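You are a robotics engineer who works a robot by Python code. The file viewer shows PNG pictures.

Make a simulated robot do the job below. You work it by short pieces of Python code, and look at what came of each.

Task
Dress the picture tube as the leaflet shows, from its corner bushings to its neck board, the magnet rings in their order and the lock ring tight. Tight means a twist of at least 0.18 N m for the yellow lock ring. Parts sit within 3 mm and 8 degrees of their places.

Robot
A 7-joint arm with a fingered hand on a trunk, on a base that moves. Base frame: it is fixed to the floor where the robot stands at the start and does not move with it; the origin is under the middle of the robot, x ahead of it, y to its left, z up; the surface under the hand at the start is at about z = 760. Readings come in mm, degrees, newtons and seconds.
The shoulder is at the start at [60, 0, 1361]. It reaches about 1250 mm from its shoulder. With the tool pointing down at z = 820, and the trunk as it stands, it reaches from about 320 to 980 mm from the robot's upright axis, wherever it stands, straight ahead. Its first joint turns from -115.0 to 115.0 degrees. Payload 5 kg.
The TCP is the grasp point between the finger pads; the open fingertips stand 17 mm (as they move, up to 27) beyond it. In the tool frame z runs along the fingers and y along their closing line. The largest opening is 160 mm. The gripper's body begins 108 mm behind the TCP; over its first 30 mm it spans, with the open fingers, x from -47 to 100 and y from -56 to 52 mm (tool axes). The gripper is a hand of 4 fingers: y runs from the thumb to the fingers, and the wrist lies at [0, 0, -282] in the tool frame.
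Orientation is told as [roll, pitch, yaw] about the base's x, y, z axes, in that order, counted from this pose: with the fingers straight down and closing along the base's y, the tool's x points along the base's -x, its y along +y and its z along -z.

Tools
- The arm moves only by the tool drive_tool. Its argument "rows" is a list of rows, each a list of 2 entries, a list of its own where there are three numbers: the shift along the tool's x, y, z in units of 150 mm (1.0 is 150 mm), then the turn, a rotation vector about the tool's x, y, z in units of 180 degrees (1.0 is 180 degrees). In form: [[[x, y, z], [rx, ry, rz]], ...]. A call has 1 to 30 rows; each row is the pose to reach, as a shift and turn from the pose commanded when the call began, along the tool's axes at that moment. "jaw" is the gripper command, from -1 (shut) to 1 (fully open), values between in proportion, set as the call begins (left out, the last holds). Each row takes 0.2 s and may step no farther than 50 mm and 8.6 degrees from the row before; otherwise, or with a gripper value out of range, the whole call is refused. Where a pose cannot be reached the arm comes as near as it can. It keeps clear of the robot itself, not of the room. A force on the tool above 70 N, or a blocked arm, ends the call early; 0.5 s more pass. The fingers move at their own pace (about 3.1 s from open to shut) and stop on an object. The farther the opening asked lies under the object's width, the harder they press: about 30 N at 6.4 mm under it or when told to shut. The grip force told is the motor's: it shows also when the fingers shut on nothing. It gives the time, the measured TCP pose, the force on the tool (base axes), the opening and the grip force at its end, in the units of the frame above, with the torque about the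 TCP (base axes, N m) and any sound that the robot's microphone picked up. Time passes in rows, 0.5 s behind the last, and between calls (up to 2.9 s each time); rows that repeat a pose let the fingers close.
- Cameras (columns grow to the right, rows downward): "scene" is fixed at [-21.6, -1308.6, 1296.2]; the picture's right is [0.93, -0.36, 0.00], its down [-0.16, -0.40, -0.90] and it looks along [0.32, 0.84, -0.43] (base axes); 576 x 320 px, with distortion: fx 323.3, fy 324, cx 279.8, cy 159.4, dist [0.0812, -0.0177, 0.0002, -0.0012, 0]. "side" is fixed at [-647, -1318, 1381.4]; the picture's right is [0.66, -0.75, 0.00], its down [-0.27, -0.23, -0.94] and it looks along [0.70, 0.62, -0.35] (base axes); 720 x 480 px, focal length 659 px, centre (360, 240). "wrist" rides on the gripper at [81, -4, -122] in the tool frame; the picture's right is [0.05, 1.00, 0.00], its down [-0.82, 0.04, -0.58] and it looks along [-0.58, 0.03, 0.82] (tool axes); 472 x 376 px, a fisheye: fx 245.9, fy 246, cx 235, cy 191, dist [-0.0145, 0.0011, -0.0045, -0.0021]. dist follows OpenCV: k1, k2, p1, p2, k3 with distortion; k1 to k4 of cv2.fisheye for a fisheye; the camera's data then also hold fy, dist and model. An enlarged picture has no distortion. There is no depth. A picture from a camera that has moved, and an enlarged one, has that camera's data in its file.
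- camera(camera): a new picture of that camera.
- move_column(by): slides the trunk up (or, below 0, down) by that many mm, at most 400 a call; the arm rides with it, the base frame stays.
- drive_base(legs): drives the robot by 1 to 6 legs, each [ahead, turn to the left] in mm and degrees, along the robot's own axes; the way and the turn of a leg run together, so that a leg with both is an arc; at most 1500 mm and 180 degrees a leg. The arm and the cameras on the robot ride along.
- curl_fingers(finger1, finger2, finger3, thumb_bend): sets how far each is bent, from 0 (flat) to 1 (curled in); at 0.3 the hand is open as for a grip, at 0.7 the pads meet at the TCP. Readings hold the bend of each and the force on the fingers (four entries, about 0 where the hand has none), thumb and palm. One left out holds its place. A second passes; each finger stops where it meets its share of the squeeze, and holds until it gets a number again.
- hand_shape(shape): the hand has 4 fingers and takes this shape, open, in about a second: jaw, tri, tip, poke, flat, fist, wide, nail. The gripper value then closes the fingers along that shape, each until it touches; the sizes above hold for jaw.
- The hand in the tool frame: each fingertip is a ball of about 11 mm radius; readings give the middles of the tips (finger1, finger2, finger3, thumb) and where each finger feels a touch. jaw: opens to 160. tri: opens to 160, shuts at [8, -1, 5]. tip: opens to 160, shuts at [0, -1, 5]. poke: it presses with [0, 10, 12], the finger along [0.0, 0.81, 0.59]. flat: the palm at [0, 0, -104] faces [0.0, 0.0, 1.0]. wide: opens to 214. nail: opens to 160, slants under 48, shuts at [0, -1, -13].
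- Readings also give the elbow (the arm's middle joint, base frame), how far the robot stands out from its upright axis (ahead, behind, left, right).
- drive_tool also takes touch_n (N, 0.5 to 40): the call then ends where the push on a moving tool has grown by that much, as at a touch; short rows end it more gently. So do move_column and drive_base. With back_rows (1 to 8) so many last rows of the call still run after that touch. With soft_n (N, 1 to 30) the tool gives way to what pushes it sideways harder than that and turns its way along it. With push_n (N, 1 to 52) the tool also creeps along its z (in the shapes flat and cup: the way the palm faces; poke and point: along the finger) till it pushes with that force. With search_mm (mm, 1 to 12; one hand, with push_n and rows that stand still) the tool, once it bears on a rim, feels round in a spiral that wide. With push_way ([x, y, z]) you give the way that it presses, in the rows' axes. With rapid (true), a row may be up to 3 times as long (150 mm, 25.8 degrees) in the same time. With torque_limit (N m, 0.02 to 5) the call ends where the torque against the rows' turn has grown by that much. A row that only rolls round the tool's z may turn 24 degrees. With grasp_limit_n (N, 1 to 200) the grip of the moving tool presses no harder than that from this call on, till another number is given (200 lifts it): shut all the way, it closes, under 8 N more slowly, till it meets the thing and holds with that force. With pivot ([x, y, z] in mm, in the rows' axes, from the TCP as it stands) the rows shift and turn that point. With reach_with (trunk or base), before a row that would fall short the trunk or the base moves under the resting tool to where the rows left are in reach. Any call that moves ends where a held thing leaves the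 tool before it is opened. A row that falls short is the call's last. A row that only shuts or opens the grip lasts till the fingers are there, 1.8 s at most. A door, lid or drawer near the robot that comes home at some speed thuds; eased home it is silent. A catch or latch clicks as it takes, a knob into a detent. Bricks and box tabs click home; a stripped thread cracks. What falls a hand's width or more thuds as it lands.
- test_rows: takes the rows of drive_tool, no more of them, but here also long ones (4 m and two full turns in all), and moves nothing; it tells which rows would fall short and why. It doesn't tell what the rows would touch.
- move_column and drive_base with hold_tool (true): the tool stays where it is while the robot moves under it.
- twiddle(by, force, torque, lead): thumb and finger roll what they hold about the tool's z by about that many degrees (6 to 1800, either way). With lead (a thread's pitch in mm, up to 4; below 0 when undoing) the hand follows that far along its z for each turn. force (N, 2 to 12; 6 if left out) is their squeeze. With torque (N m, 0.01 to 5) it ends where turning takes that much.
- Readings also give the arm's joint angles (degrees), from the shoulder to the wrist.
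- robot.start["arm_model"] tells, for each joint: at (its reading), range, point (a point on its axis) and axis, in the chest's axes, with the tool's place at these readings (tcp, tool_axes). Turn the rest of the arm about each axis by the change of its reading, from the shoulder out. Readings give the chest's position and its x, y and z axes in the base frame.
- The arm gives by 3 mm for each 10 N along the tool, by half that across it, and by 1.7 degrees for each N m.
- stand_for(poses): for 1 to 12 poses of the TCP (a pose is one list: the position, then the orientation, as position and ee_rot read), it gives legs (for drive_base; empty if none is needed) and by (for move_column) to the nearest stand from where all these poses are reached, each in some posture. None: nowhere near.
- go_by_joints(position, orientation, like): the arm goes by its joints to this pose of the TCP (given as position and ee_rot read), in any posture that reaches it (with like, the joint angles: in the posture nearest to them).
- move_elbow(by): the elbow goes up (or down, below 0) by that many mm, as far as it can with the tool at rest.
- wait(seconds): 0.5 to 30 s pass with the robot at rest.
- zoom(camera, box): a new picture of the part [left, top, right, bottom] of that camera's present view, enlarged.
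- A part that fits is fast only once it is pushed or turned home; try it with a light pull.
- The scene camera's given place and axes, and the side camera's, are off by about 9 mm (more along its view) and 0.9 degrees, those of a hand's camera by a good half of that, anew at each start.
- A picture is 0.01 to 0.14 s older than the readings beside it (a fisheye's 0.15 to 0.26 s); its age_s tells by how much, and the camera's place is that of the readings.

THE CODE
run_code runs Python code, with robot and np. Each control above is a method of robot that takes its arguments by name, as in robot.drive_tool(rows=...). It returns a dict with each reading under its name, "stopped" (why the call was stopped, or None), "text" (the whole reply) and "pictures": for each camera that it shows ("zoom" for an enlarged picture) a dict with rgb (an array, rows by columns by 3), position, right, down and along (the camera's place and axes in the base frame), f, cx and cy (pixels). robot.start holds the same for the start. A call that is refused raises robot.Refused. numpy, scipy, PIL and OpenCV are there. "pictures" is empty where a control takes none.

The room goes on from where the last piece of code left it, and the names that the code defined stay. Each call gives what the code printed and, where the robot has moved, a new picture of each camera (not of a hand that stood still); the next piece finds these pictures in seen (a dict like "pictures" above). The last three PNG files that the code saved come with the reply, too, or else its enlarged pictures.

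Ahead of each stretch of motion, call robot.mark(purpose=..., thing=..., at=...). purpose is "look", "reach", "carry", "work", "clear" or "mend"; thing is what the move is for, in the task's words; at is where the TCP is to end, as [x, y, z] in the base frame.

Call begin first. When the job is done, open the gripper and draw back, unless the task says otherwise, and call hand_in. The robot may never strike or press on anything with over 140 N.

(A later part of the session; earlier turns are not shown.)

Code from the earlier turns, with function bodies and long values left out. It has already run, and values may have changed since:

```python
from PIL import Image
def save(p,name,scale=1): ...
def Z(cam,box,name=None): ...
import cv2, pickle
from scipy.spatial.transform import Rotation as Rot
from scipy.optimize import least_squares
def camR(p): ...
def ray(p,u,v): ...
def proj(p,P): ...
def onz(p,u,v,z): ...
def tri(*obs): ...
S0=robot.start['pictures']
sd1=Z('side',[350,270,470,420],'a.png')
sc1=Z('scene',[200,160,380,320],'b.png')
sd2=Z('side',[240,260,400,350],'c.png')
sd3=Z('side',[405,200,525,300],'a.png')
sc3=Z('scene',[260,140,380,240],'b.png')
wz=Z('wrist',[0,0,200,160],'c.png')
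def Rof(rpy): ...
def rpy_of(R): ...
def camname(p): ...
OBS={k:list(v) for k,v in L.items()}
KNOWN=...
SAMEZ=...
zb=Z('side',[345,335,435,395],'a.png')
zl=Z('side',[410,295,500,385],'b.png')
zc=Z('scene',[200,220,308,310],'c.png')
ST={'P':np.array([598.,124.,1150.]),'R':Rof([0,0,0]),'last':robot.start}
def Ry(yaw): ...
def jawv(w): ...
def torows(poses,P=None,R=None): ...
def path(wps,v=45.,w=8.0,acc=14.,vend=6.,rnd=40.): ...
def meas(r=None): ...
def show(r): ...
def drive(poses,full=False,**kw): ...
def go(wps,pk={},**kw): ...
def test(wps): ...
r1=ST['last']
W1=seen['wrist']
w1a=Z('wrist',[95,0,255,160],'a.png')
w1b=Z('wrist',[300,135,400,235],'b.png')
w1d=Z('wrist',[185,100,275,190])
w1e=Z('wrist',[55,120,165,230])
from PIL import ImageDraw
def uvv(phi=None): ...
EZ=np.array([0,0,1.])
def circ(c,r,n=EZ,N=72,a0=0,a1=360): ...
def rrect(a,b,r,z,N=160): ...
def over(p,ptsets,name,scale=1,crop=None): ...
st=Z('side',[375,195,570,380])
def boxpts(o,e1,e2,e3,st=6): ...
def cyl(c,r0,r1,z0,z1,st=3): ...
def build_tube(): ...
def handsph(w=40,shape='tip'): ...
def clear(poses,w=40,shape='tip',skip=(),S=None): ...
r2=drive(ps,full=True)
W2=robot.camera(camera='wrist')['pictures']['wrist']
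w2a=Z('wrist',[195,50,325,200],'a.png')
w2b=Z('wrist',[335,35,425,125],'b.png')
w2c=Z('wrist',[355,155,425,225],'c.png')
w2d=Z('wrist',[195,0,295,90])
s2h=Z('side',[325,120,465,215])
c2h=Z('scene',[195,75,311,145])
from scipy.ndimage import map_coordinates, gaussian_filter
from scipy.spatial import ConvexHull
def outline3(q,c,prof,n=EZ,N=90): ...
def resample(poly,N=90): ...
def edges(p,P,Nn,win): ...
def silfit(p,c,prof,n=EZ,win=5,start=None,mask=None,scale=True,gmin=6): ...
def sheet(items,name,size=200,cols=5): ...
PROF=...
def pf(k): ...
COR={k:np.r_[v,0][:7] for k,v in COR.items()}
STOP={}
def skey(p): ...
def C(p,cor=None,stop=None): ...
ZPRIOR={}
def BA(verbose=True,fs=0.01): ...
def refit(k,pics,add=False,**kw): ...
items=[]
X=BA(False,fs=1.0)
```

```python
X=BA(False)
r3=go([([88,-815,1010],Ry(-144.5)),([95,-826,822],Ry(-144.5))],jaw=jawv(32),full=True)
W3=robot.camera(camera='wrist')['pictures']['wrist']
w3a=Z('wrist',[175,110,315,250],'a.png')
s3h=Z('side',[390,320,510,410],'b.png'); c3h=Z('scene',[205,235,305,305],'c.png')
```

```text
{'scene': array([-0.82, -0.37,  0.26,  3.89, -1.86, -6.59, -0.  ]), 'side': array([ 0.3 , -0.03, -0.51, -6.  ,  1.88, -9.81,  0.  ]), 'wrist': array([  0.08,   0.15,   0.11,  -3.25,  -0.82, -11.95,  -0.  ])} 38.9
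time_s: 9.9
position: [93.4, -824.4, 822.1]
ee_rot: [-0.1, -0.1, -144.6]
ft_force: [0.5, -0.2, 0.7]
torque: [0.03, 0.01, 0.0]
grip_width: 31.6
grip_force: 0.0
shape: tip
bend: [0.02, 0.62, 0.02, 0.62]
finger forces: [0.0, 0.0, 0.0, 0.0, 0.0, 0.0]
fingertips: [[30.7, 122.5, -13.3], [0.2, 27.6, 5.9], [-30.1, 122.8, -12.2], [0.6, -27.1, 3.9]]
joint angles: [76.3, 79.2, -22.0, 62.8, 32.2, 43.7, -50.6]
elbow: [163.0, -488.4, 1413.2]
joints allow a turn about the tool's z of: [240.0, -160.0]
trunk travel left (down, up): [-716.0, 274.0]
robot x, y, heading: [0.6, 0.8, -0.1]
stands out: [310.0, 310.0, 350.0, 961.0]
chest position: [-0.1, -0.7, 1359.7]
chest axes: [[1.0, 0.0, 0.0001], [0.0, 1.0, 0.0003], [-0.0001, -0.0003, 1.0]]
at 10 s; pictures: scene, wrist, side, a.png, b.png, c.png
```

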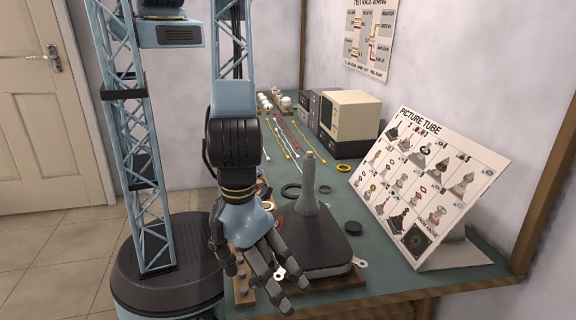

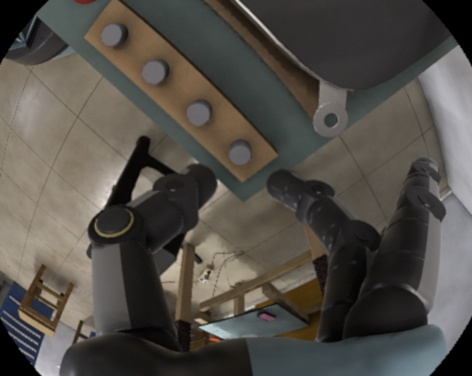

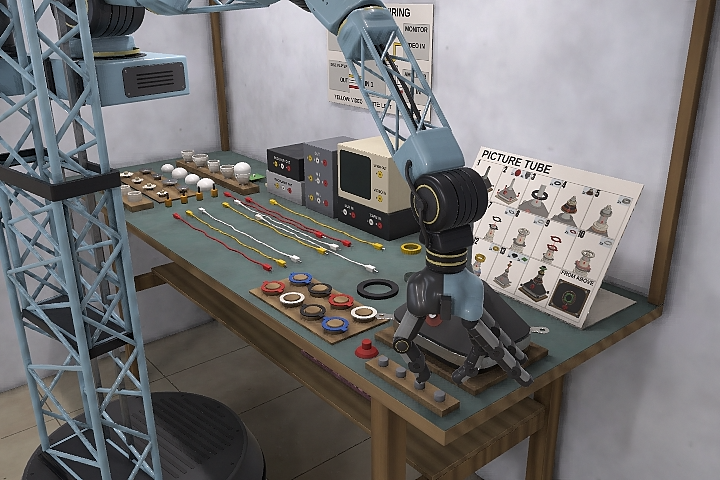

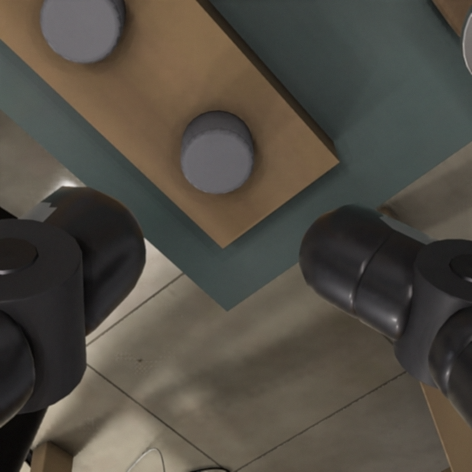

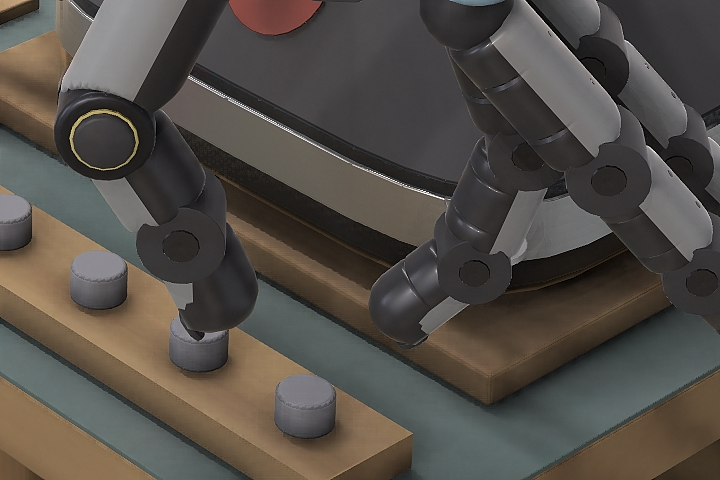

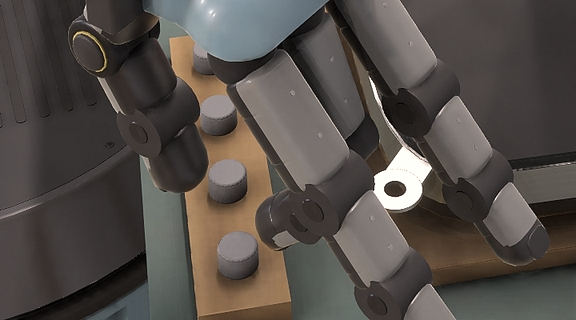

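```python
w3b=Z('wrist',[300,90,360,150]); w3c=Z('wrist',[90,10,230,140]); w3d=Z('wrist',[215,127,265,177])
def tips(r):
    P,R=meas(r); return P+np.array(r['fingertips'])@R.T
def ballfit(p,c,r,a0,a1,start=None,win=8):
    n=C(p)['position']-c
    return silfit(p,c,[(r,0)],n=n,win=win,start=start,mask=lambda a:((a-a0)%360)<((a1-a0)%360))
items=[]
for k,p in (('b0',w3c),('b1',w3c),('b2',w3c),('b3',w3d),('lug--',w3b),('b3',s3h),('b3',c3h)): refit(k,[p],add=True,win=12)
for r,p,i,rad,a0,a1,s0 in [(r3,w3a,1,11,110,290,(342,248)),(r3,s3h,1,11,90,250,(403,310)),(r3,c3h,1,11,90,230,(283,222)),(r3,w3a,3,13,-80,50,(95,240)),(r3,s3h,3,13,-40,90,(220,295)),(r3,c3h,3,13,-10,160,(180,165)),
   (r2,s2h,1,11,100,250,(342,398)),(r2,c2h,1,11,100,250,(279,265)),(r2,w2a,1,11,130,290,(295,430))]:
    c=tips(r)[i]; f=ballfit(p,c,rad,a0,a1,s0); items.append((p,f,'%d dr%.1f i%.2f'%(i,f['dr'],f['inl'])))
    mm=np.linalg.norm(c-C(p)['position'])/p['f']; print(camname(p),i,f['uv'],f['duv']*mm,round(f['dr'],1))
sheet(items,'a.png',size=200,cols=6)
```

```text
wrist 1 [349.27 255.77] [0.53 0.84] -0.5
side 1 [407.53 303.79] [3.63 4.21] 0.4
scene 1 [282.85 220.49] [1.4  5.82] 0.8
wrist 3 [ 63.85 241.81] [-4.47 -0.36] 4.1
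side 3 [214.93 287.77] [1.84 4.04] -0.6
scene 3 [178.67 161.71] [-1.42  4.78] -0.2
side 1 [343.52 396.42] [2.67 2.3 ] 0.1
scene 1 [281.51 262.83] [-0.16  3.16] -0.3
wrist 1 [297.57 432.7 ] [0.46 0.33] -0.2
at 10 s; pictures: a.png
```

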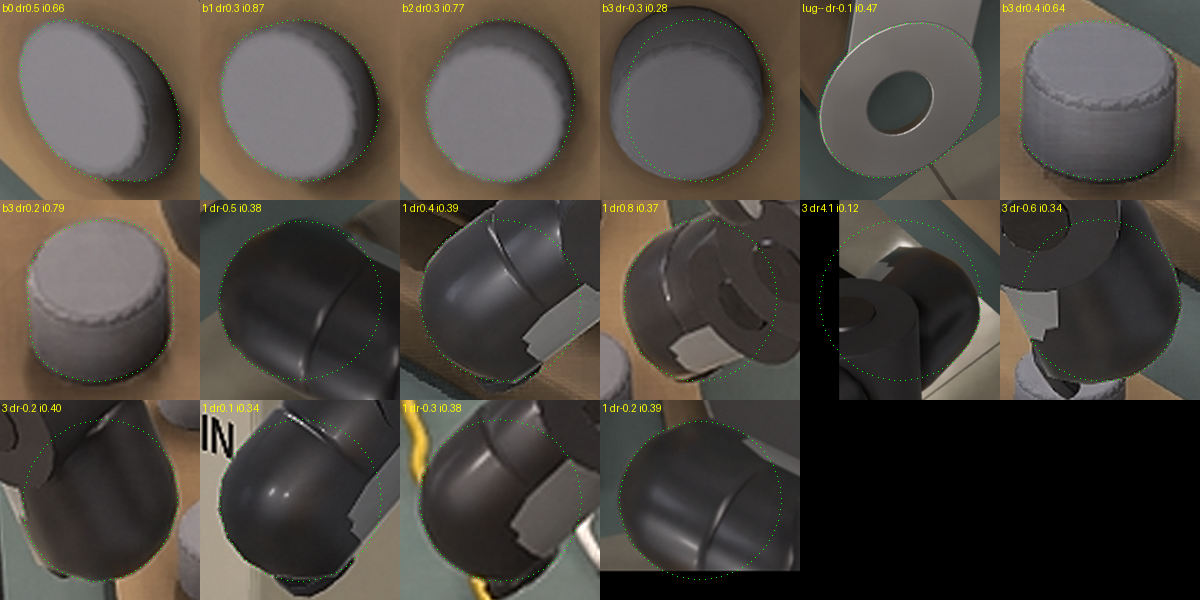

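```python
STOPS={}   # key -> reading
def regstop(r,w): STOPS[skey(w)]=r; return skey(w)
k0=regstop(robot.start,S0['wrist']); k1=regstop(r1,W1); k2=regstop(r2,W2); k3=regstop(r3,W3)
STOP.clear()
def handT(key,stop):
    s=stop.get(key)
    if s is None: return np.eye(3),np.zeros(3)
    Rm=Rot.from_rotvec(np.radians(s[:3])).as_matrix(); P=np.array(STOPS[key]['position']); return Rm,P+s[3:]-Rm@P
def C(p,cor=None,stop=None):
    if p.get('corrected'): return p
    nm=camname(p); c=(cor or COR)[nm]
    R=camR(p); U_,_,Vt=np.linalg.svd(R); R=U_@Vt
    q={k:v for k,v in p.items() if k not in('rgb','_sm')}; pos=p['position']+R.T@c[3:6]; R2=Rot.from_rotvec(np.radians(c[:3])).as_matrix()@R
    if nm=='wrist':
        Rm,t=handT(skey(p),STOP if stop is None else stop); pos=Rm@pos+t; R2=R2@Rm.T
    q['position']=pos; q['right'],q['down'],q['along']=R2; q['corrected']=True
    return q
TIPOBS=[]
for P,p,u,v in KNOWN: TIPOBS.append((k0,P,p,u,v,3.))
for key,p,i,rad,a0,a1,s0 in [(k3,w3a,1,10.8,110,290,(349,256)),(k3,s3h,1,11,90,250,(407,304)),(k3,c3h,1,11,90,230,(283,220)),(k3,s3h,3,12.7,-40,90,(215,288)),(k3,c3h,3,12.7,-10,160,(179,162)),
   (k2,s2h,1,11,100,250,(343,396)),(k2,c2h,1,11,100,250,(281,263)),(k2,w2a,1,10.8,130,290,(297,432))]:
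    c=tips(STOPS[key])[i]; n=C(p)['position']-c
    f=silfit(p,c,[(rad,0)],n=n,win=5,start=s0,mask=lambda a:((a-a0)%360)<((a1-a0)%360),scale=False); TIPOBS.append((key,c,p,*f['uv'],1.5))
def BA(verbose=True,sr=0.2,sp=0.8):
    names=list(OBS); X0=np.array([tri(*[(C(o[0]),o[1],o[2]) for o in OBS[k]])[0] for k in names])
    keys=list(STOPS); nk=len(keys)
    x0=np.concatenate([COR['scene'][:6],COR['side'][:6],COR['wrist'][:6]]+[STOP.get(k,np.zeros(6)) for k in keys]+[X0.ravel()]); o0=18+6*nk
    grp={}
    for i,k in enumerate(names):
        for o in OBS[k]: grp.setdefault(id(o[0]),[o[0],[]])[1].append((i,o[1],o[2],o[3] if len(o)>3 else 1.5))
    G=[(p,np.array(l)) for p,l in grp.values()]
    def f(x):
        cor={'scene':x[:6],'side':x[6:12],'wrist':x[12:18]}; stp={k:x[18+6*i:24+6*i] for i,k in enumerate(keys)}; X=x[o0:].reshape(-1,3); r=[]
        for p,l in G: r.append(((proj(C(p,cor,stp),X[l[:,0].astype(int)])-l[:,1:3])/l[:,3:4]).ravel())
        for key,P,p,u,v,sg in TIPOBS:
            Rm,t=handT(key,stp); r.append((proj(C(p,cor,stp),Rm@P+t)[0]-[u,v])/sg)
        for g in SAMEZ:
            z=np.array([X[names.index(k),2] for k in g]); r.append((z-z.mean())/0.2)
        for k,(z,s_) in ZPRIOR.items(): r.append([(X[names.index(k),2]-z)/s_])
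        for o,a,t in((0,.6,7),(6,.6,7),(12,.4,4)): r+=[x[o:o+3]/a,x[o+3:o+6]/np.array([t,t,2*t])]
        r.append((x[18:o0].reshape(-1,6)/[sr,sr,sr,sp,sp,sp]).ravel())
        return np.concatenate(r)
    s=least_squares(f,x0,loss='soft_l1',x_scale='jac',max_nfev=30); x=s.x
    COR['scene'],COR['side'],COR['wrist']=x[:6].copy(),x[6:12].copy(),x[12:18].copy()
    STOP.clear(); STOP.update({k:x[18+6*i:24+6*i].copy() for i,k in enumerate(keys)})
    X=dict(zip(names,x[o0:].reshape(-1,3)))
    print(COR,round(s.cost,1))
    for k in keys: print(STOPS[k]['position'],STOPS[k]['ee_rot'],STOP[k])
    if verbose:
        for k in names: print(k,X[k],[round(float(np.linalg.norm(proj(C(o[0]),X[k])[0]-[o[1],o[2]])),1) for o in OBS[k]])
        print([ (proj(C(p),handT(key,STOP)[0]@P+handT(key,STOP)[1])[0]-[u,v]).round(1).tolist() for key,P,p,u,v,sg in TIPOBS])
    return X
items=[]
f=silfit(w3b,X['lug--'],[(12,0)],win=12); OBS['lug--'].append((w3b,*f['uv'],1.5)); items.append((w3b,f,'lug'))
f=silfit(w3a,X['b3'],pf('b3'),win=16); OBS['b3'].append((w3a,*f['uv'],1.0)); items.append((w3a,f,'b3'))
sheet(items,'a.png',size=300)
X=BA()
```

```text
{'scene': array([-0.79, -0.36,  0.24,  3.31, -5.13, -0.21]), 'side': array([ 0.3 , -0.06, -0.48, -8.4 , -0.34, -1.28]), 'wrist': array([  0.02,   0.11,   0.16,  -3.84,  -1.51, -12.58])} 42.4
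[597.7, 123.6, 1150.1] [-0.1, -0.1, 0.0] [-0.04  0.03 -0.04 -0.34  0.02  0.  ]
[337.3, -375.6, 1085.9] [0.2, 0.2, -58.1] [-0.03 -0.1  -0.21  0.37 -0.24  0.12]
[141.0, -649.3, 1062.8] [-0.2, 0.3, -118.1] [ 0.2   0.05  0.57  0.2   0.28 -0.4 ]
[93.4, -824.4, 822.1] [-0.1, -0.1, -144.6] [-0.13 -0.01  0.   -0.22 -0.11  0.19]
b0 [ 118.01 -689.42  782.81] [1.6, 0.1, 0.2, 2.5, 0.8]
b1 [ 110.92 -733.59  782.91] [0.7, 0.8, 0.1, 0.5, 0.1]
b2 [ 103.58 -777.86  782.86] [0.4, 0.3, 0.1, 0.4, 0.1]
b3 [  96.25 -822.2   782.86] [0.7, 0.5, 0.1, 0.7, 0.1, 0.4, 1.1]
anodecap [ 144.84 -628.48  782.59] [0.5, 0.5, 0.2, 0.1]
lug-- [ 162.9  -841.2   810.95] [0.4, 0.4, 0.2, 0.4]
lug-+ [ 199.68 -619.19  811.09] [1.1, 1.2, 0.4, 0.4]
button [ 199.35 -733.52  853.51] [1.1, 0.6, 1.4, 0.3]
redA [ 201.13 -313.23  780.17] [0.2, 0.3, 0.1]
blueA [ 272.23 -325.03  780.17] [0.3, 1.2, 0.3]
whiteA [ 189.02 -386.09  780.15] [0.1, 0.1, 0.1]
blackA [ 259.42 -398.56  779.86] [0.8, 3.5, 0.7]
blackB [ 175.74 -460.08  779.99] [0.5, 1.1, 1.8]
redB [ 247.86 -470.83  780.19] [0.1, 0.3, 0.2]
blueB [ 164.66 -532.08  780.14] [0.5, 0.3, 0.2, 0.4, 0.1]
whiteB [ 235.65 -543.82  780.17] [0.1, 0.2, 0.0, 0.1, 0.1]
rubber [ 359.97 -476.73  768.7 ] [0.1, 0.1, 0.1]
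clamp [ 456.27 -502.95  770.43] [1.0, 0.3, 1.7, 0.7]
plate-- [ 150.98 -853.35  777.27] [0.7, 2.3]
plate-+ [ 194.3  -606.54  772.58] [0.4, 1.2]
board-- [ 122.49 -562.85  764.62] [0.2, 0.8]
necktop [ 269.75 -745.91 1027.62] [0.5, 0.2, 0.3]
yellow [ 594.46 -392.08  772.24] [0.2, 1.1, 0.2, 0.2]
leafBL [ 560.84 -480.5   765.36] [0.2, 0.0, 0.8]
leafTL [ 700.41 -514.89 1027.31] [0.6, 0.5]
leafTR [ 619.84 -921.33 1027.32] [0.5, 0.6]
leafBR [ 480.59 -888.18  765.36] [1.2, 1.4]
lug+- [ 342.89 -871.04  811.04] [0.2, 0.2]
yoke [ 716.22 -412.32  826.7 ] [0.1, 0.1]
monTopFront [ 657.77 -265.41  964.19] [0.7, 1.1]
monTopBack [ 769.25 -336.12  988.64] [0.2, 0.3]
lug++ [ 379.98 -649.13  810.99] [0.1, 2.0]
blackcap [ 428.88 -711.31  775.37] [0.0, 0.0]
[[0.2, 2.9], [-0.0, 1.1], [0.3, 0.3], [0.1, -0.3], [0.2, 0.3], [0.5, -0.3], [1.5, -3.7], [-0.6, -1.7], [-2.5, -0.5], [-0.6, 0.8], [-0.7, -0.9], [3.6, 0.8], [2.3, 0.7], [-1.4, -1.1], [0.4, -1.2], [1.1, 0.7]]
at 10 s; pictures: a.png
```

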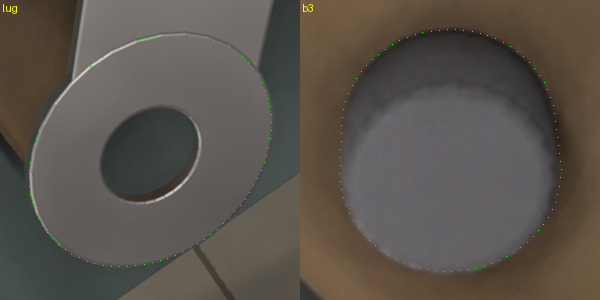

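```python
def off(): return ST['P']-meas()[0]
def state(r=None):
    r=r or ST['last']; print('bend',r['bend'],'ff',r['finger forces'],'tips',r['fingertips'],'cmd',ST['P'],rpy_of(ST['R']))
tgt=np.array([96.4,-822.1,790.3])
r=go([(tgt+[1,-1,12],Ry(-144.5)),(tgt+[1,-1,0],Ry(-144.5))],pk=dict(v=8,acc=5,vend=2,rnd=5),touch_n=3); state()
w=Z('wrist',[175,130,315,270],'a.png'); s=Z('side',[400,350,490,410],'b.png')
```

```text
time_s: 12.1
position: [97.4, -822.1, 791.0]
ee_rot: [-0.1, -0.1, -144.6]
ft_force: [0.0, 0.1, 2.0]
torque: [0.02, -0.05, -0.02]
grip_width: 32.0
grip_force: 0.1
shape: tip
bend: [0.02, 0.62, 0.02, 0.62]
finger forces: [0.0, 0.5, 0.1, 0.1, 0.4, 0.1]
fingertips: [[30.7, 122.5, -13.3], [-0.3, 25.8, 5.8], [-30.1, 122.8, -12.2], [0.2, -28.6, 4.5]]
touch: [-, [-2.3, 24.6, 18.4], -, [3.6, -31.9, 18.8]]
joint angles: [76.2, 81.6, -22.1, 61.3, 33.1, 42.8, -50.6]
elbow: [164.9, -490.8, 1386.6]
joints allow a turn about the tool's z of: [230.0, -160.0]
trunk travel left (down, up): [-710.0, 280.0]
robot x, y, heading: [0.6, 0.8, -0.1]
stands out: [310.0, 310.0, 350.0, 959.0]
chest position: [-0.5, 0.3, 1352.7]
chest axes: [[1.0, 0.0, 0.0], [0.0, 1.0, 0.0003], [0.0, -0.0003, 1.0]]
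stopped in row 6: the force on the tool changed by as much as was asked; the commanded pose now lies on the row's line, as far along as the tool got
bend [0.02, 0.62, 0.02, 0.62] ff [0.0, 0.5, 0.1, 0.1, 0.4, 0.1] tips [[30.7, 122.5, -13.3], [-0.3, 25.8, 5.8], [-30.1, 122.8, -12.2], [0.2, -28.6, 4.5]] cmd [  97.4 -822.1  791. ] [  -0.1   -0.1 -144.6]
at 12 s; pictures: scene, wrist, side, a.png, b.png
```

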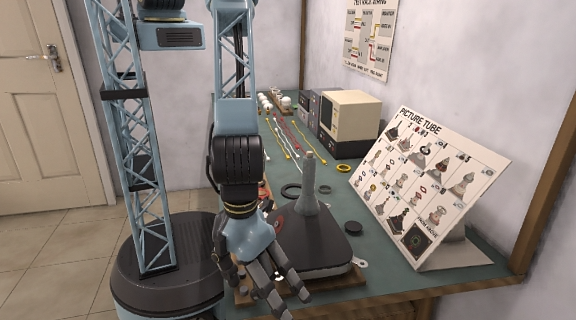

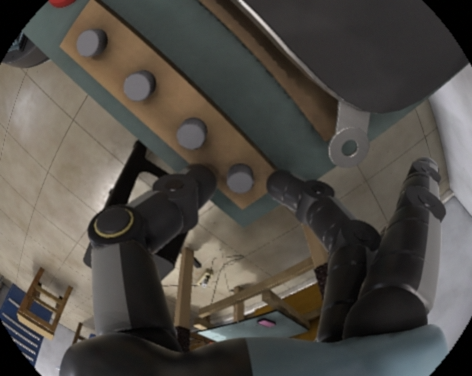

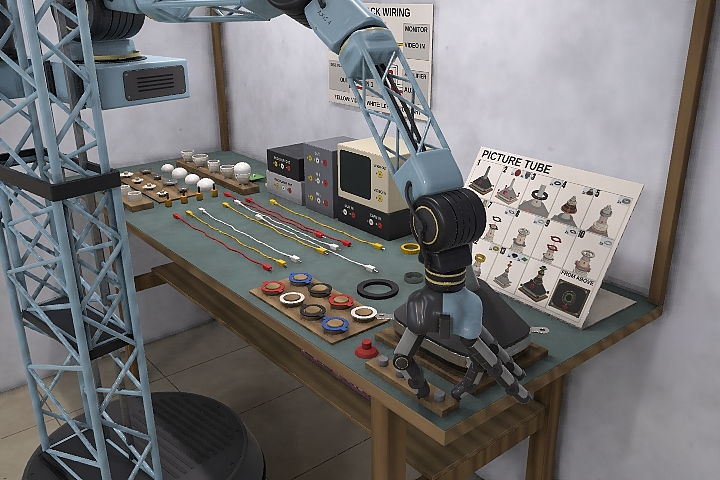

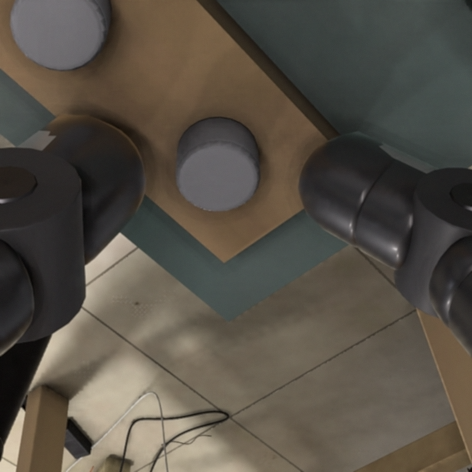

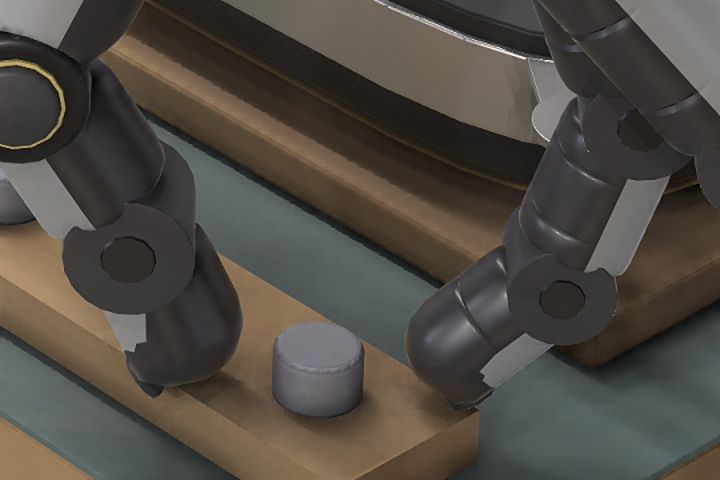

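```python
def intool(P,r=None):
    p,R=meas(r); return R.T@(np.array(P)-p)
def locate(p,c,prof,win=14,n=EZ,**kw):
    f=silfit(p,c,prof,n=n,win=win,**kw); return onz(C(p),*f['uv'],c[2]),f
c,f=locate(w,X['b3'],pf('b3')); print(c,intool(c),f['inl'],f['dr'])
print('ball',intool(tips(ST['last'])[1]),proj(C(w),tips(ST['last'])[1]))
sheet([(w,f,'b3')],'a.png',300)
```

```text
[  96.23 -823.57  782.86] [-1.79  0.54  8.14] 0.7111111111111111 0.3189257906966176
ball [-0.3 25.8  5.8] [[338.47 183.62]]
at 12 s; pictures: a.png
```

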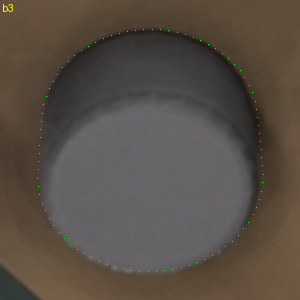

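```python
r4=ST['last']; k4=regstop(r4,w); w4a=w; s4h=s
w4b=Z('wrist',[315,115,385,185]); w4c=Z('wrist',[70,20,220,170]); c4h=Z('scene',[215,260,285,310],'b.png')
items=[]
for k,p in (('b0',w4c),('b1',w4c),('b2',w4c),('b3',w4a),('b3',s4h)): refit(k,[p],add=True,win=12)
f=silfit(w4b,X['lug--'],[(12,0)],win=16); OBS['lug--'].append((w4b,*f['uv'],1.5)); items.append((w4b,f,'lug'))
def addtip(key,p,i,rad,a0,a1,s0,sg=2.5):
    c=tips(STOPS[key])[i]; n=C(p)['position']-c
    f=silfit(p,c,[(rad,0)],n=n,win=10,start=s0,mask=lambda a:((a-a0)%360)<((a1-a0)%360),scale=False); TIPOBS.append((key,c,p,*f['uv'],sg)); items.append((p,f,'tip'))
addtip(k4,w4a,1,10.8,110,290,(349,187),4); addtip(k4,s4h,1,11,90,250,(458,342),4); addtip(k4,s4h,3,12.7,-40,90,(183,325),4)
sheet(items,'a.png',200)
X=BA(False); print({k:X[k] for k in ('b3','lug--')})
for k in (k3,k4):
    Rm,t=handT(k,STOP); print(Rm@np.array(STOPS[k]['position'])+t)
```

```text
{'scene': array([-0.79, -0.35,  0.23,  3.51, -5.26, -0.02]), 'side': array([ 0.3 , -0.05, -0.48, -7.96, -0.55, -0.86]), 'wrist': array([  0.05,   0.07,   0.14,  -4.24,  -1.66, -12.37])} 51.6
[597.7, 123.6, 1150.1] [-0.1, -0.1, 0.0] [-0.1   0.06 -0.07 -0.4  -0.04  0.06]
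[337.3, -375.6, 1085.9] [0.2, 0.2, -58.1] [-0.06 -0.07 -0.21  0.36 -0.2   0.24]
[141.0, -649.3, 1062.8] [-0.2, 0.3, -118.1] [ 0.2   0.04  0.57  0.36  0.22 -0.25]
[93.4, -824.4, 822.1] [-0.1, -0.1, -144.6] [-0.07 -0.05 -0.04  0.   -0.36  0.55]
[97.4, -822.1, 791.0] [-0.1, -0.1, -144.6] [-0.15  0.03  0.06 -0.33  0.31 -0.8 ]
{'b3': array([  96.32, -822.3 ,  783.17]), 'lug--': array([ 162.93, -841.28,  811.2 ])}
[  93.4  -824.76  822.65]
[  97.07 -821.79  790.2 ]
at 12 s; pictures: b.png, a.png
```

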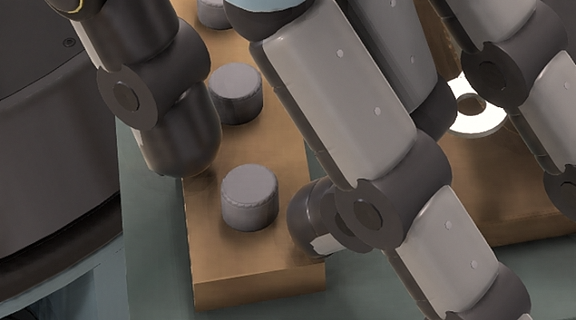

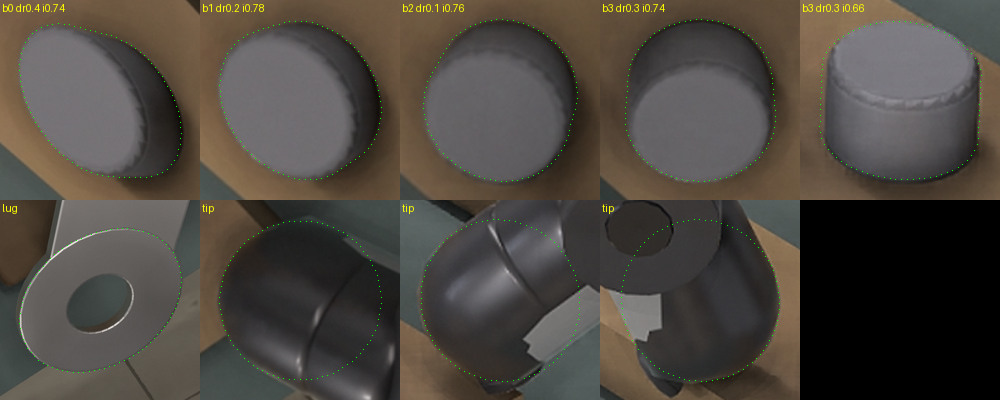

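```python
def rel(d,R=None): return (ST['P']+np.array(d,float),ST['R'] if R is None else R)
g=rel([-0.7,-0.5,0.5])
r=drive([g,g,g],jaw=-1,grasp_limit_n=14); state()
if 13<r['grip_width']<21:
    robot.mark(purpose='carry',thing='corner bushing',at=[163,-841,829])
    P=ST['P']
    r=go([(P+[0,0,40],ST['R']),([125,-831,858],ST['R']),([163,-841.3,858],ST['R']),([163,-841.3,846],ST['R'])],pk=dict(v=25,acc=8,vend=3,rnd=12)); state()
    w=Z('wrist',[190,125,290,225],'a.png'); s=Z('side',[440,325,512,380],'b.png'); c=Z('scene',[250,245,310,295],'c.png')
```

```text
t 13.2 pos [96.9, -824.6, 791.3] rot [-0.1, -0.1, -144.6] F [0.1, 0.6, 1.7] T [0.0, -0.01, 0.04] w 11.8 g 7.3 | stopped: None
bend [0.03, 0.67, 0.03, 0.67] ff [0.0, 2.5, 0.0, 0.0, 2.9, 0.1] tips [[29.6, 122.8, -11.9], [0.6, 17.7, 6.5], [-29.3, 121.6, -12.0], [-0.3, -20.1, 3.9]] cmd [  96.7 -822.6  791.5] [  -0.1   -0.1 -144.6]
at 13 s; pictures: scene, wrist, side
```

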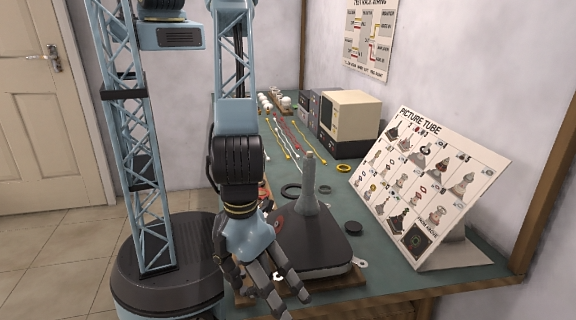

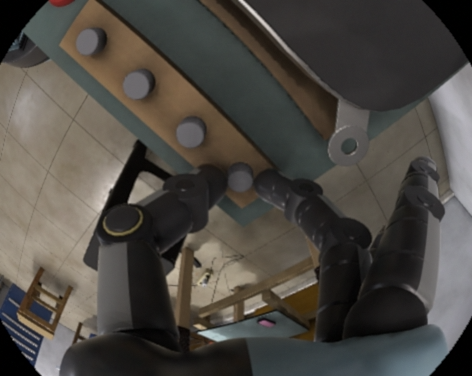

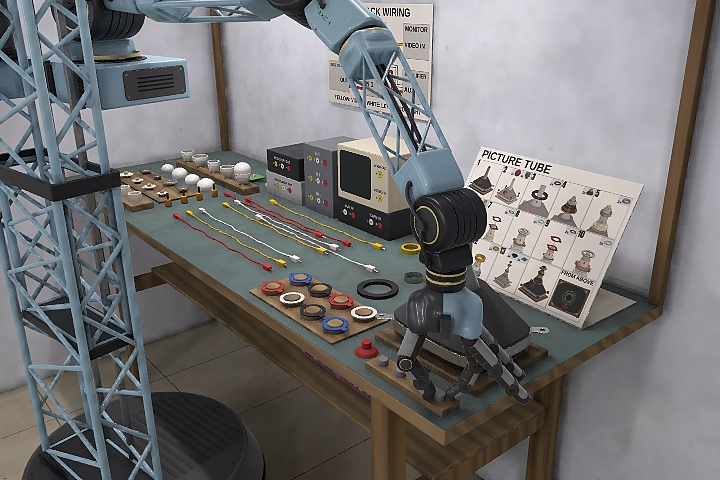

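```python
w=Z('wrist',[200,140,280,220],'a.png'); s=Z('side',[410,365,470,405],'b.png'); c=Z('scene',[215,260,285,310],'c.png')
```

```text
at 13 s; pictures: a.png, b.png, c.png
```

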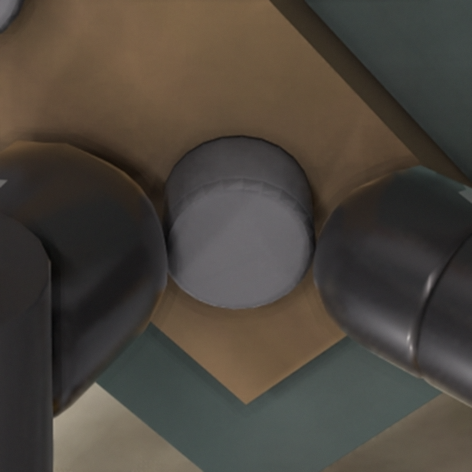

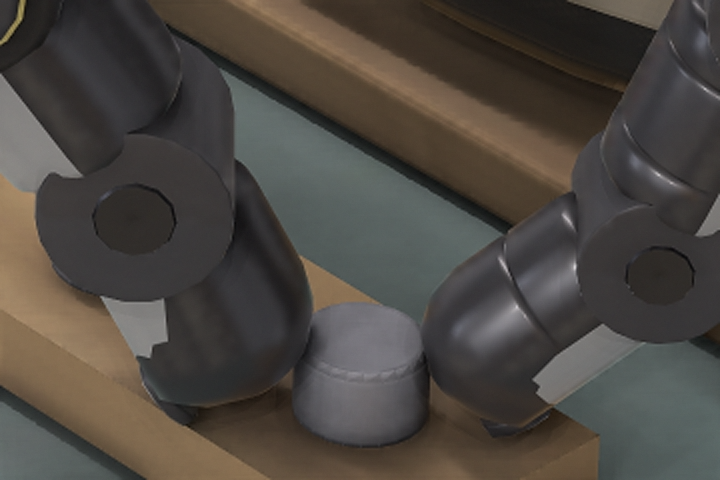

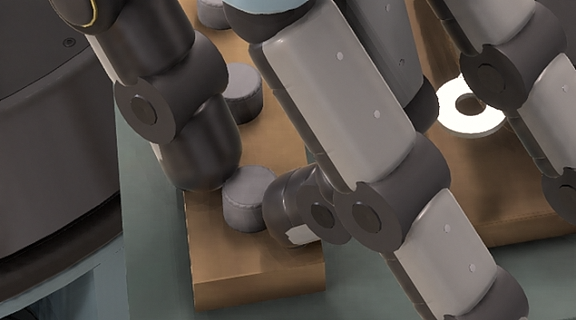

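```python
robot.mark(purpose='carry',thing='corner bushing',at=[163,-841,829])
r=go([rel([0,0,18])],pk=dict(v=8,acc=3,vend=4)); state()
w=Z('wrist',[200,140,280,220],'a.png'); s=Z('side',[410,358,470,398],'b.png'); c=Z('scene',[215,255,285,305],'c.png')
```

```text
time_s: 14.6
position: [96.5, -822.7, 806.6]
ee_rot: [-0.1, -0.1, -144.6]
ft_force: [-0.3, 0.2, -0.4]
torque: [0.0, 0.0, -0.02]
grip_width: 0.0
grip_force: 0.0
shape: tip
bend: [0.03, 0.71, 0.03, 0.69]
finger forces: [0.1, 0.0, 0.1, 0.0, 0.0, 0.1]
fingertips: [[29.7, 122.7, -14.4], [-0.3, 8.4, 6.6], [-29.3, 122.9, -13.8], [0.3, -14.1, 4.5]]
joint angles: [76.1, 80.0, -22.1, 62.6, 32.8, 43.1, -50.7]
elbow: [164.3, -489.8, 1399.1]
joints allow a turn about the tool's z of: [240.0, -160.0]
trunk travel left (down, up): [-708.0, 282.0]
robot x, y, heading: [0.6, 0.8, -0.1]
stands out: [310.0, 310.0, 350.0, 960.0]
chest position: [-0.4, 0.2, 1352.7]
chest axes: [[1.0, 0.0, -0.0001], [0.0, 1.0, 0.0003], [0.0001, -0.0003, 1.0]]
stopped in row 4: the held thing left the tool; the commanded pose is now the measured one
bend [0.03, 0.71, 0.03, 0.69] ff [0.1, 0.0, 0.1, 0.0, 0.0, 0.1] tips [[29.7, 122.7, -14.4], [-0.3, 8.4, 6.6], [-29.3, 122.9, -13.8], [0.3, -14.1, 4.5]] cmd [  96.5 -822.7  806.6] [  -0.1   -0.1 -144.6]
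at 15 s; pictures: scene, wrist, side, a.png, b.png, c.png
```

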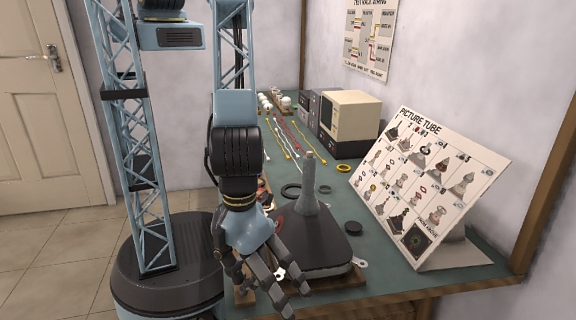

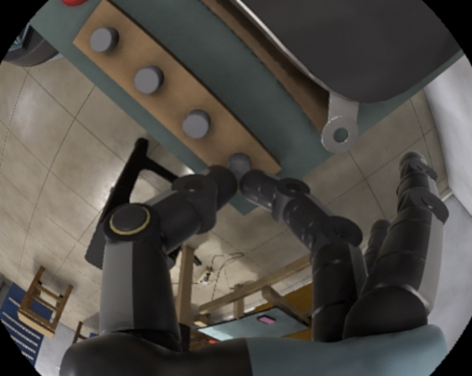

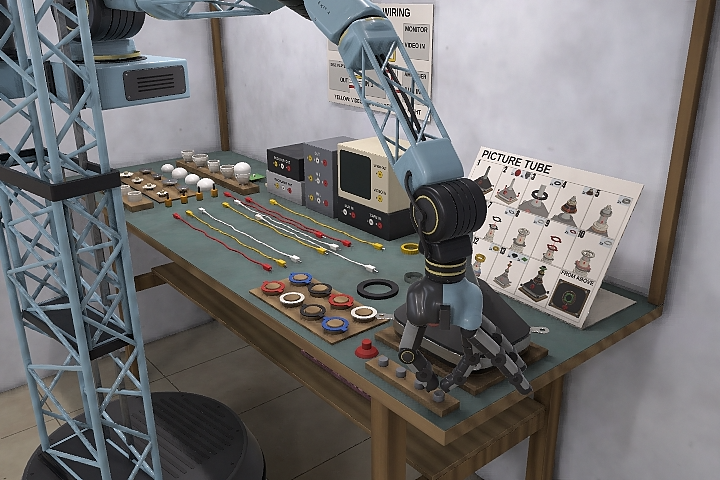

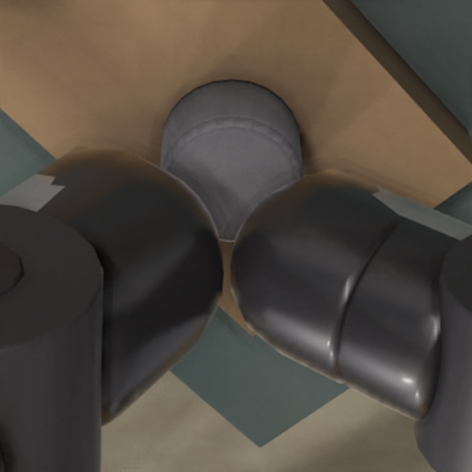

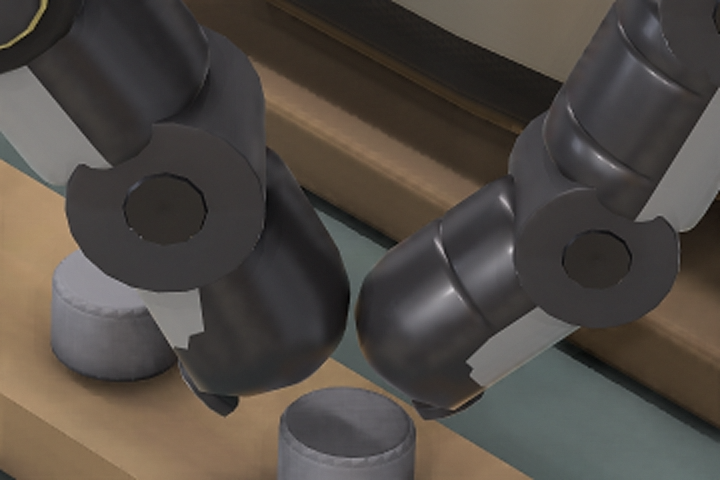

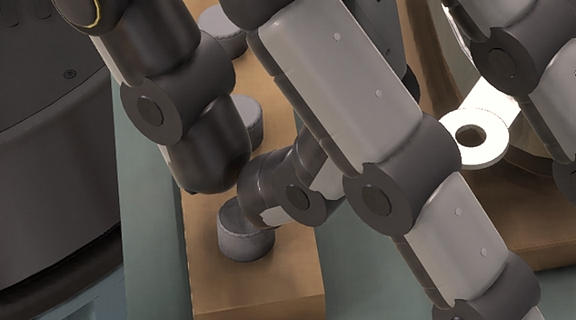

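```python
robot.mark(purpose='mend',thing='corner bushing',at=[96.4,-822.3,778])
r=robot.hand_shape(shape='nail'); ST['last']=r; show(r); state()
g=(np.array([96.4,-822.3,800.]),Ry(-144.5))
r=drive([g,g,g],jaw=jawv(30),full=True)
w=Z('wrist',[170,130,310,270],'a.png'); s=Z('side',[390,340,490,410],'b.png'); c=Z('scene',[205,245,295,305],'c.png')
```

```text
t 15.5 pos [96.4, -822.7, 806.5] rot [-0.1, -0.1, -144.6] F [0.8, -0.4, 0.0] T [0.01, -0.01, -0.04] w 159.5 g 0.1 | stopped: None
bend [0.02, 0.32, 0.02, 0.32] ff [0.0, 0.0, 0.0, 0.0, 0.0, 0.0] tips [[30.6, 124.4, -15.7], [-0.5, 85.5, 8.4], [-30.3, 124.0, -15.2], [-0.2, -84.7, 6.7]] cmd [  96.5 -822.7  806.6] [  -0.1   -0.1 -144.6]
time_s: 16.6
position: [94.4, -822.2, 798.9]
ee_rot: [-0.1, -0.1, -144.6]
ft_force: [0.4, -0.2, -0.5]
mean force: [0.06, 0.1, 0.02]
torque: [0.0, -0.02, -0.02]
grip_width: 116.1
grip_force: 0.0
shape: nail
bend: [0.02, 0.44, 0.02, 0.38]
finger forces: [0.0, 0.1, 0.0, 0.0, 0.1, 0.0]
fingertips: [[30.6, 124.4, -15.7], [-0.3, 63.1, 6.9], [-30.3, 124.0, -15.2], [-1.0, -71.4, 5.1]]
joint angles: [76.3, 80.7, -21.9, 62.2, 32.8, 42.8, -50.7]
elbow: [164.6, -488.6, 1393.3]
joints allow a turn about the tool's z of: [240.0, -160.0]
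trunk travel left (down, up): [-708.0, 282.0]
robot x, y, heading: [0.6, 0.8, -0.1]
stands out: [310.0, 310.0, 350.0, 959.0]
chest position: [-0.5, 0.2, 1352.6]
chest axes: [[1.0, 0.0, 0.0], [0.0, 1.0, 0.0003], [0.0, -0.0003, 1.0]]
at 18 s; pictures: scene, wrist, side, a.png, b.png, c.png
```

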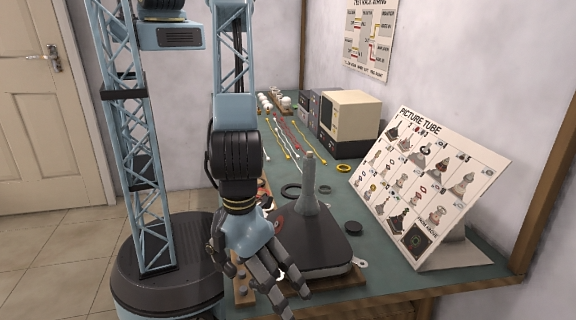

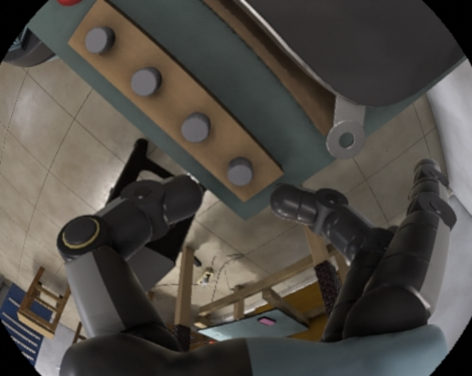

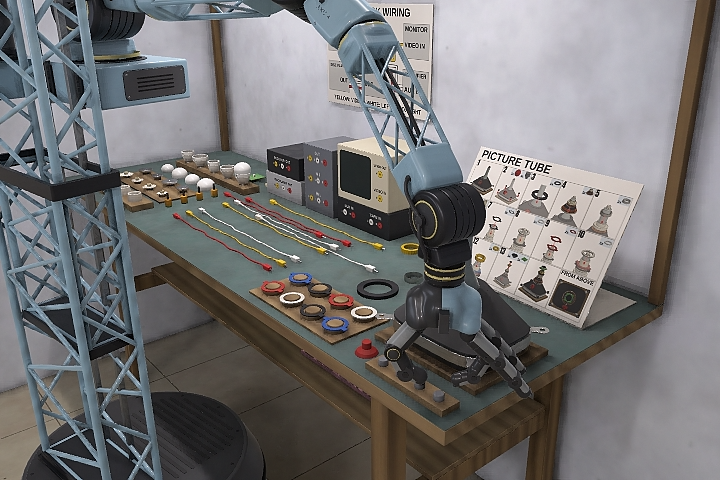

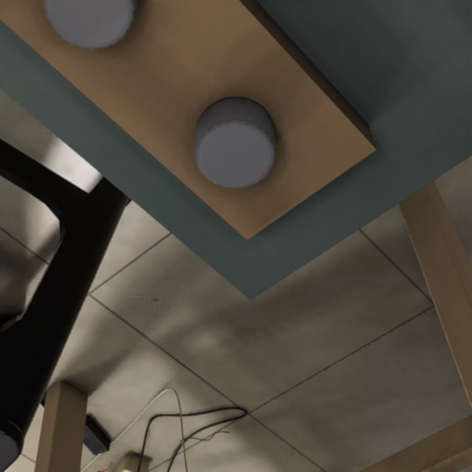

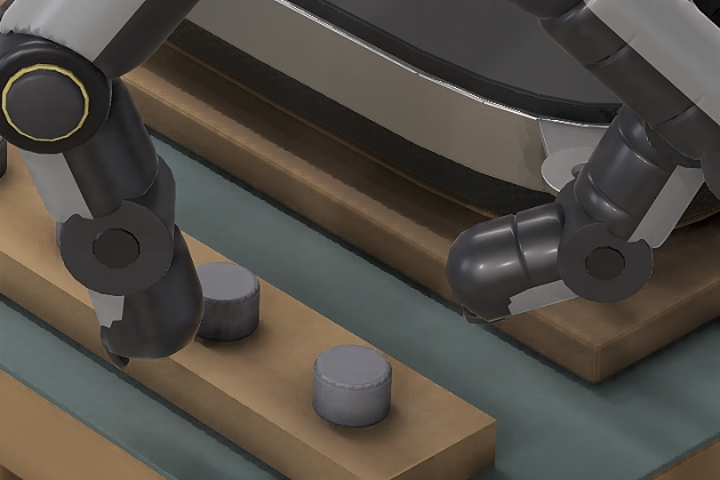

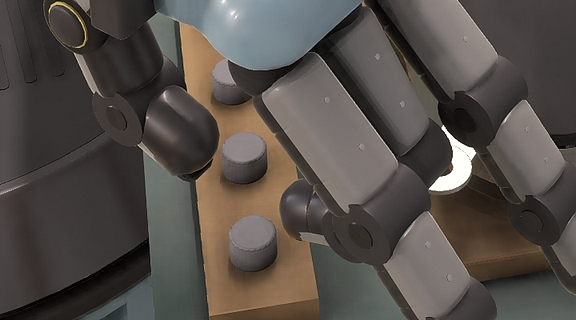

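```python
r=robot.wait(seconds=0.5); ST['last']=r; show(r); state()
w=Z('wrist',[170,130,310,270],'a.png'); s=Z('side',[390,340,490,410],'b.png'); c=Z('scene',[205,245,295,305],'c.png')
```

```text
t 18.6 pos [94.4, -822.2, 799.0] rot [-0.1, -0.1, -144.6] F [-0.2, 0.4, 0.7] T [0.0, -0.01, -0.03] w 31.4 g 0.0 | stopped: None
bend [0.02, 0.68, 0.02, 0.52] ff [0.0, 0.1, 0.0, 0.0, 0.0, 0.1] tips [[30.6, 124.4, -15.7], [-0.5, 25.7, -12.2], [-30.3, 124.0, -15.2], [-0.5, -29.4, -14.4]] cmd [  96.4 -822.3  800. ] [   0.     0.  -144.5]
at 19 s; pictures: scene, wrist, side, a.png, b.png, c.png
```

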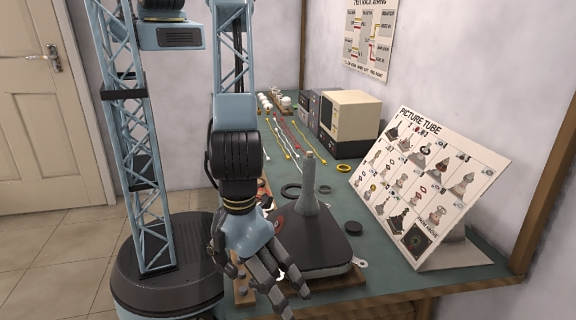

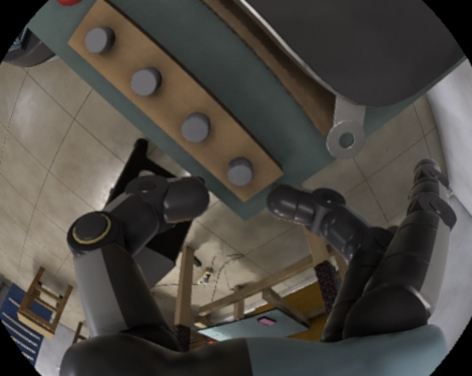

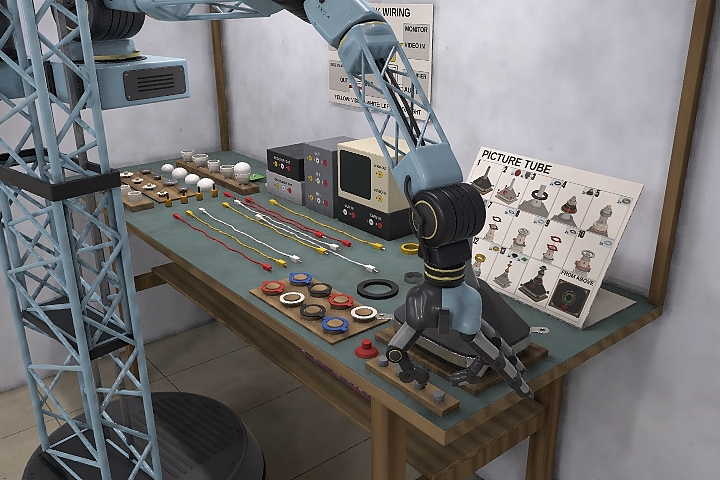

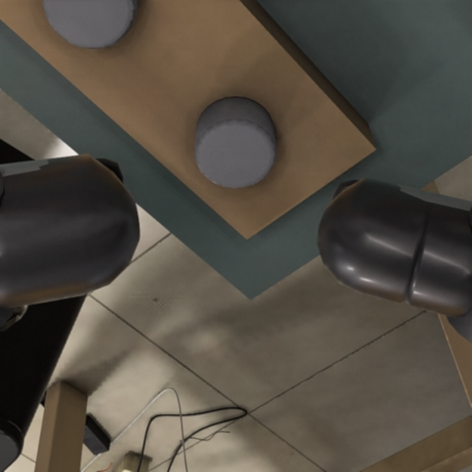

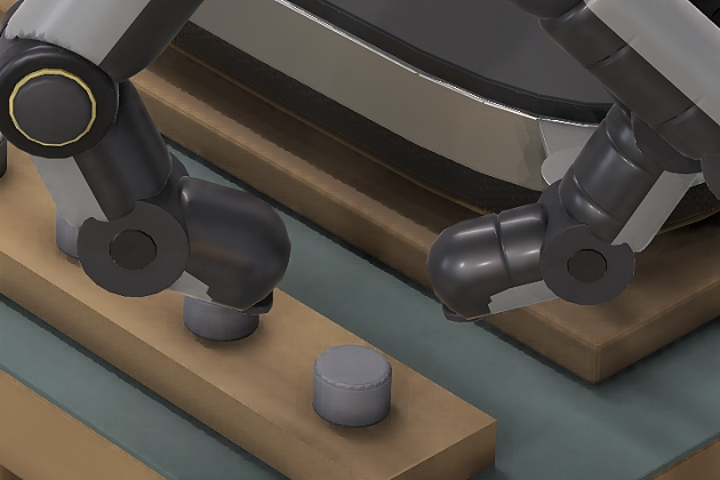

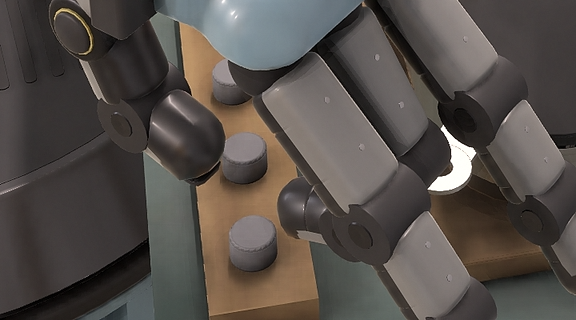

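```python
def handfix(obs,r=None,sr=0.15,sp=1.0):
    """obs: list of (pic,P,uv,sigma) -> true TCP position, from known world points seen by the wrist camera"""
    r=r or ST['last']; key=skey(obs[0][0]); STOPS_bak=STOPS.get(key); STOPS[key]=r
    def f(x):
        return np.concatenate([(proj(C(p,None,{key:x}),P)[0]-uv)/s for p,P,uv,s in obs]+[x[:3]/sr,x[3:]/sp])
    s=least_squares(f,np.zeros(6),loss='soft_l1'); 
    if STOPS_bak is None: STOPS_tmp[key]=STOPS.pop(key)
    return np.array(r['position'])+s.x[3:],s.x,np.abs(s.fun[:-6]).max()
STOPS_tmp={}
def zoomat(cam,P,half,name=None):
    base=seen_cam(cam); u,v=proj(C(base),P)[0]
    H,W=base['rgb'].shape[:2]; ar=W/H if cam!='wrist' else 1
    b=[int(round(u-half*ar)),int(round(v-half)),int(round(u+half*ar)),int(round(v+half))]
    b=[max(b[0],0),max(b[1],0),min(b[2],W),min(b[3],H)]
    return Z(cam,b,name)
_wc={}
def seen_cam(cam):
    if cam!='wrist': return S0[cam]
    t=ST['last']['time_s']
    if _wc.get('t')!=t: _wc['p']=robot.camera(camera='wrist')['pictures']['wrist']; _wc['t']=t
    return _wc['p']
def wobs(names,half=40,win=14):
    global items
    obs=[]
    for k in names:
        p=zoomat('wrist',X[k],half); prof=[(12,0)] if k.startswith('lug') else pf(k)
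        f=silfit(p,X[k],prof,win=win); f=silfit(p,X[k],prof,win=4,start=f['uv']); items.append((p,f,'%s %.1f %.2f'%(k,f['dr'],f['inl'])))
        obs.append((p,X[k],f['uv'],1.0))
    return obs
items=[]; print(handfix(wobs(['b1','b2','b3','lug--'])),ST['P']); sheet(items,'a.png')
```

```text
(array([  94.06, -822.73,  798.55]), array([ 0.05, -0.14, -0.  , -0.34, -0.53, -0.45]), np.float64(8.98643347307916)) [  96.4 -822.3  800. ]
at 19 s; pictures: a.png
```

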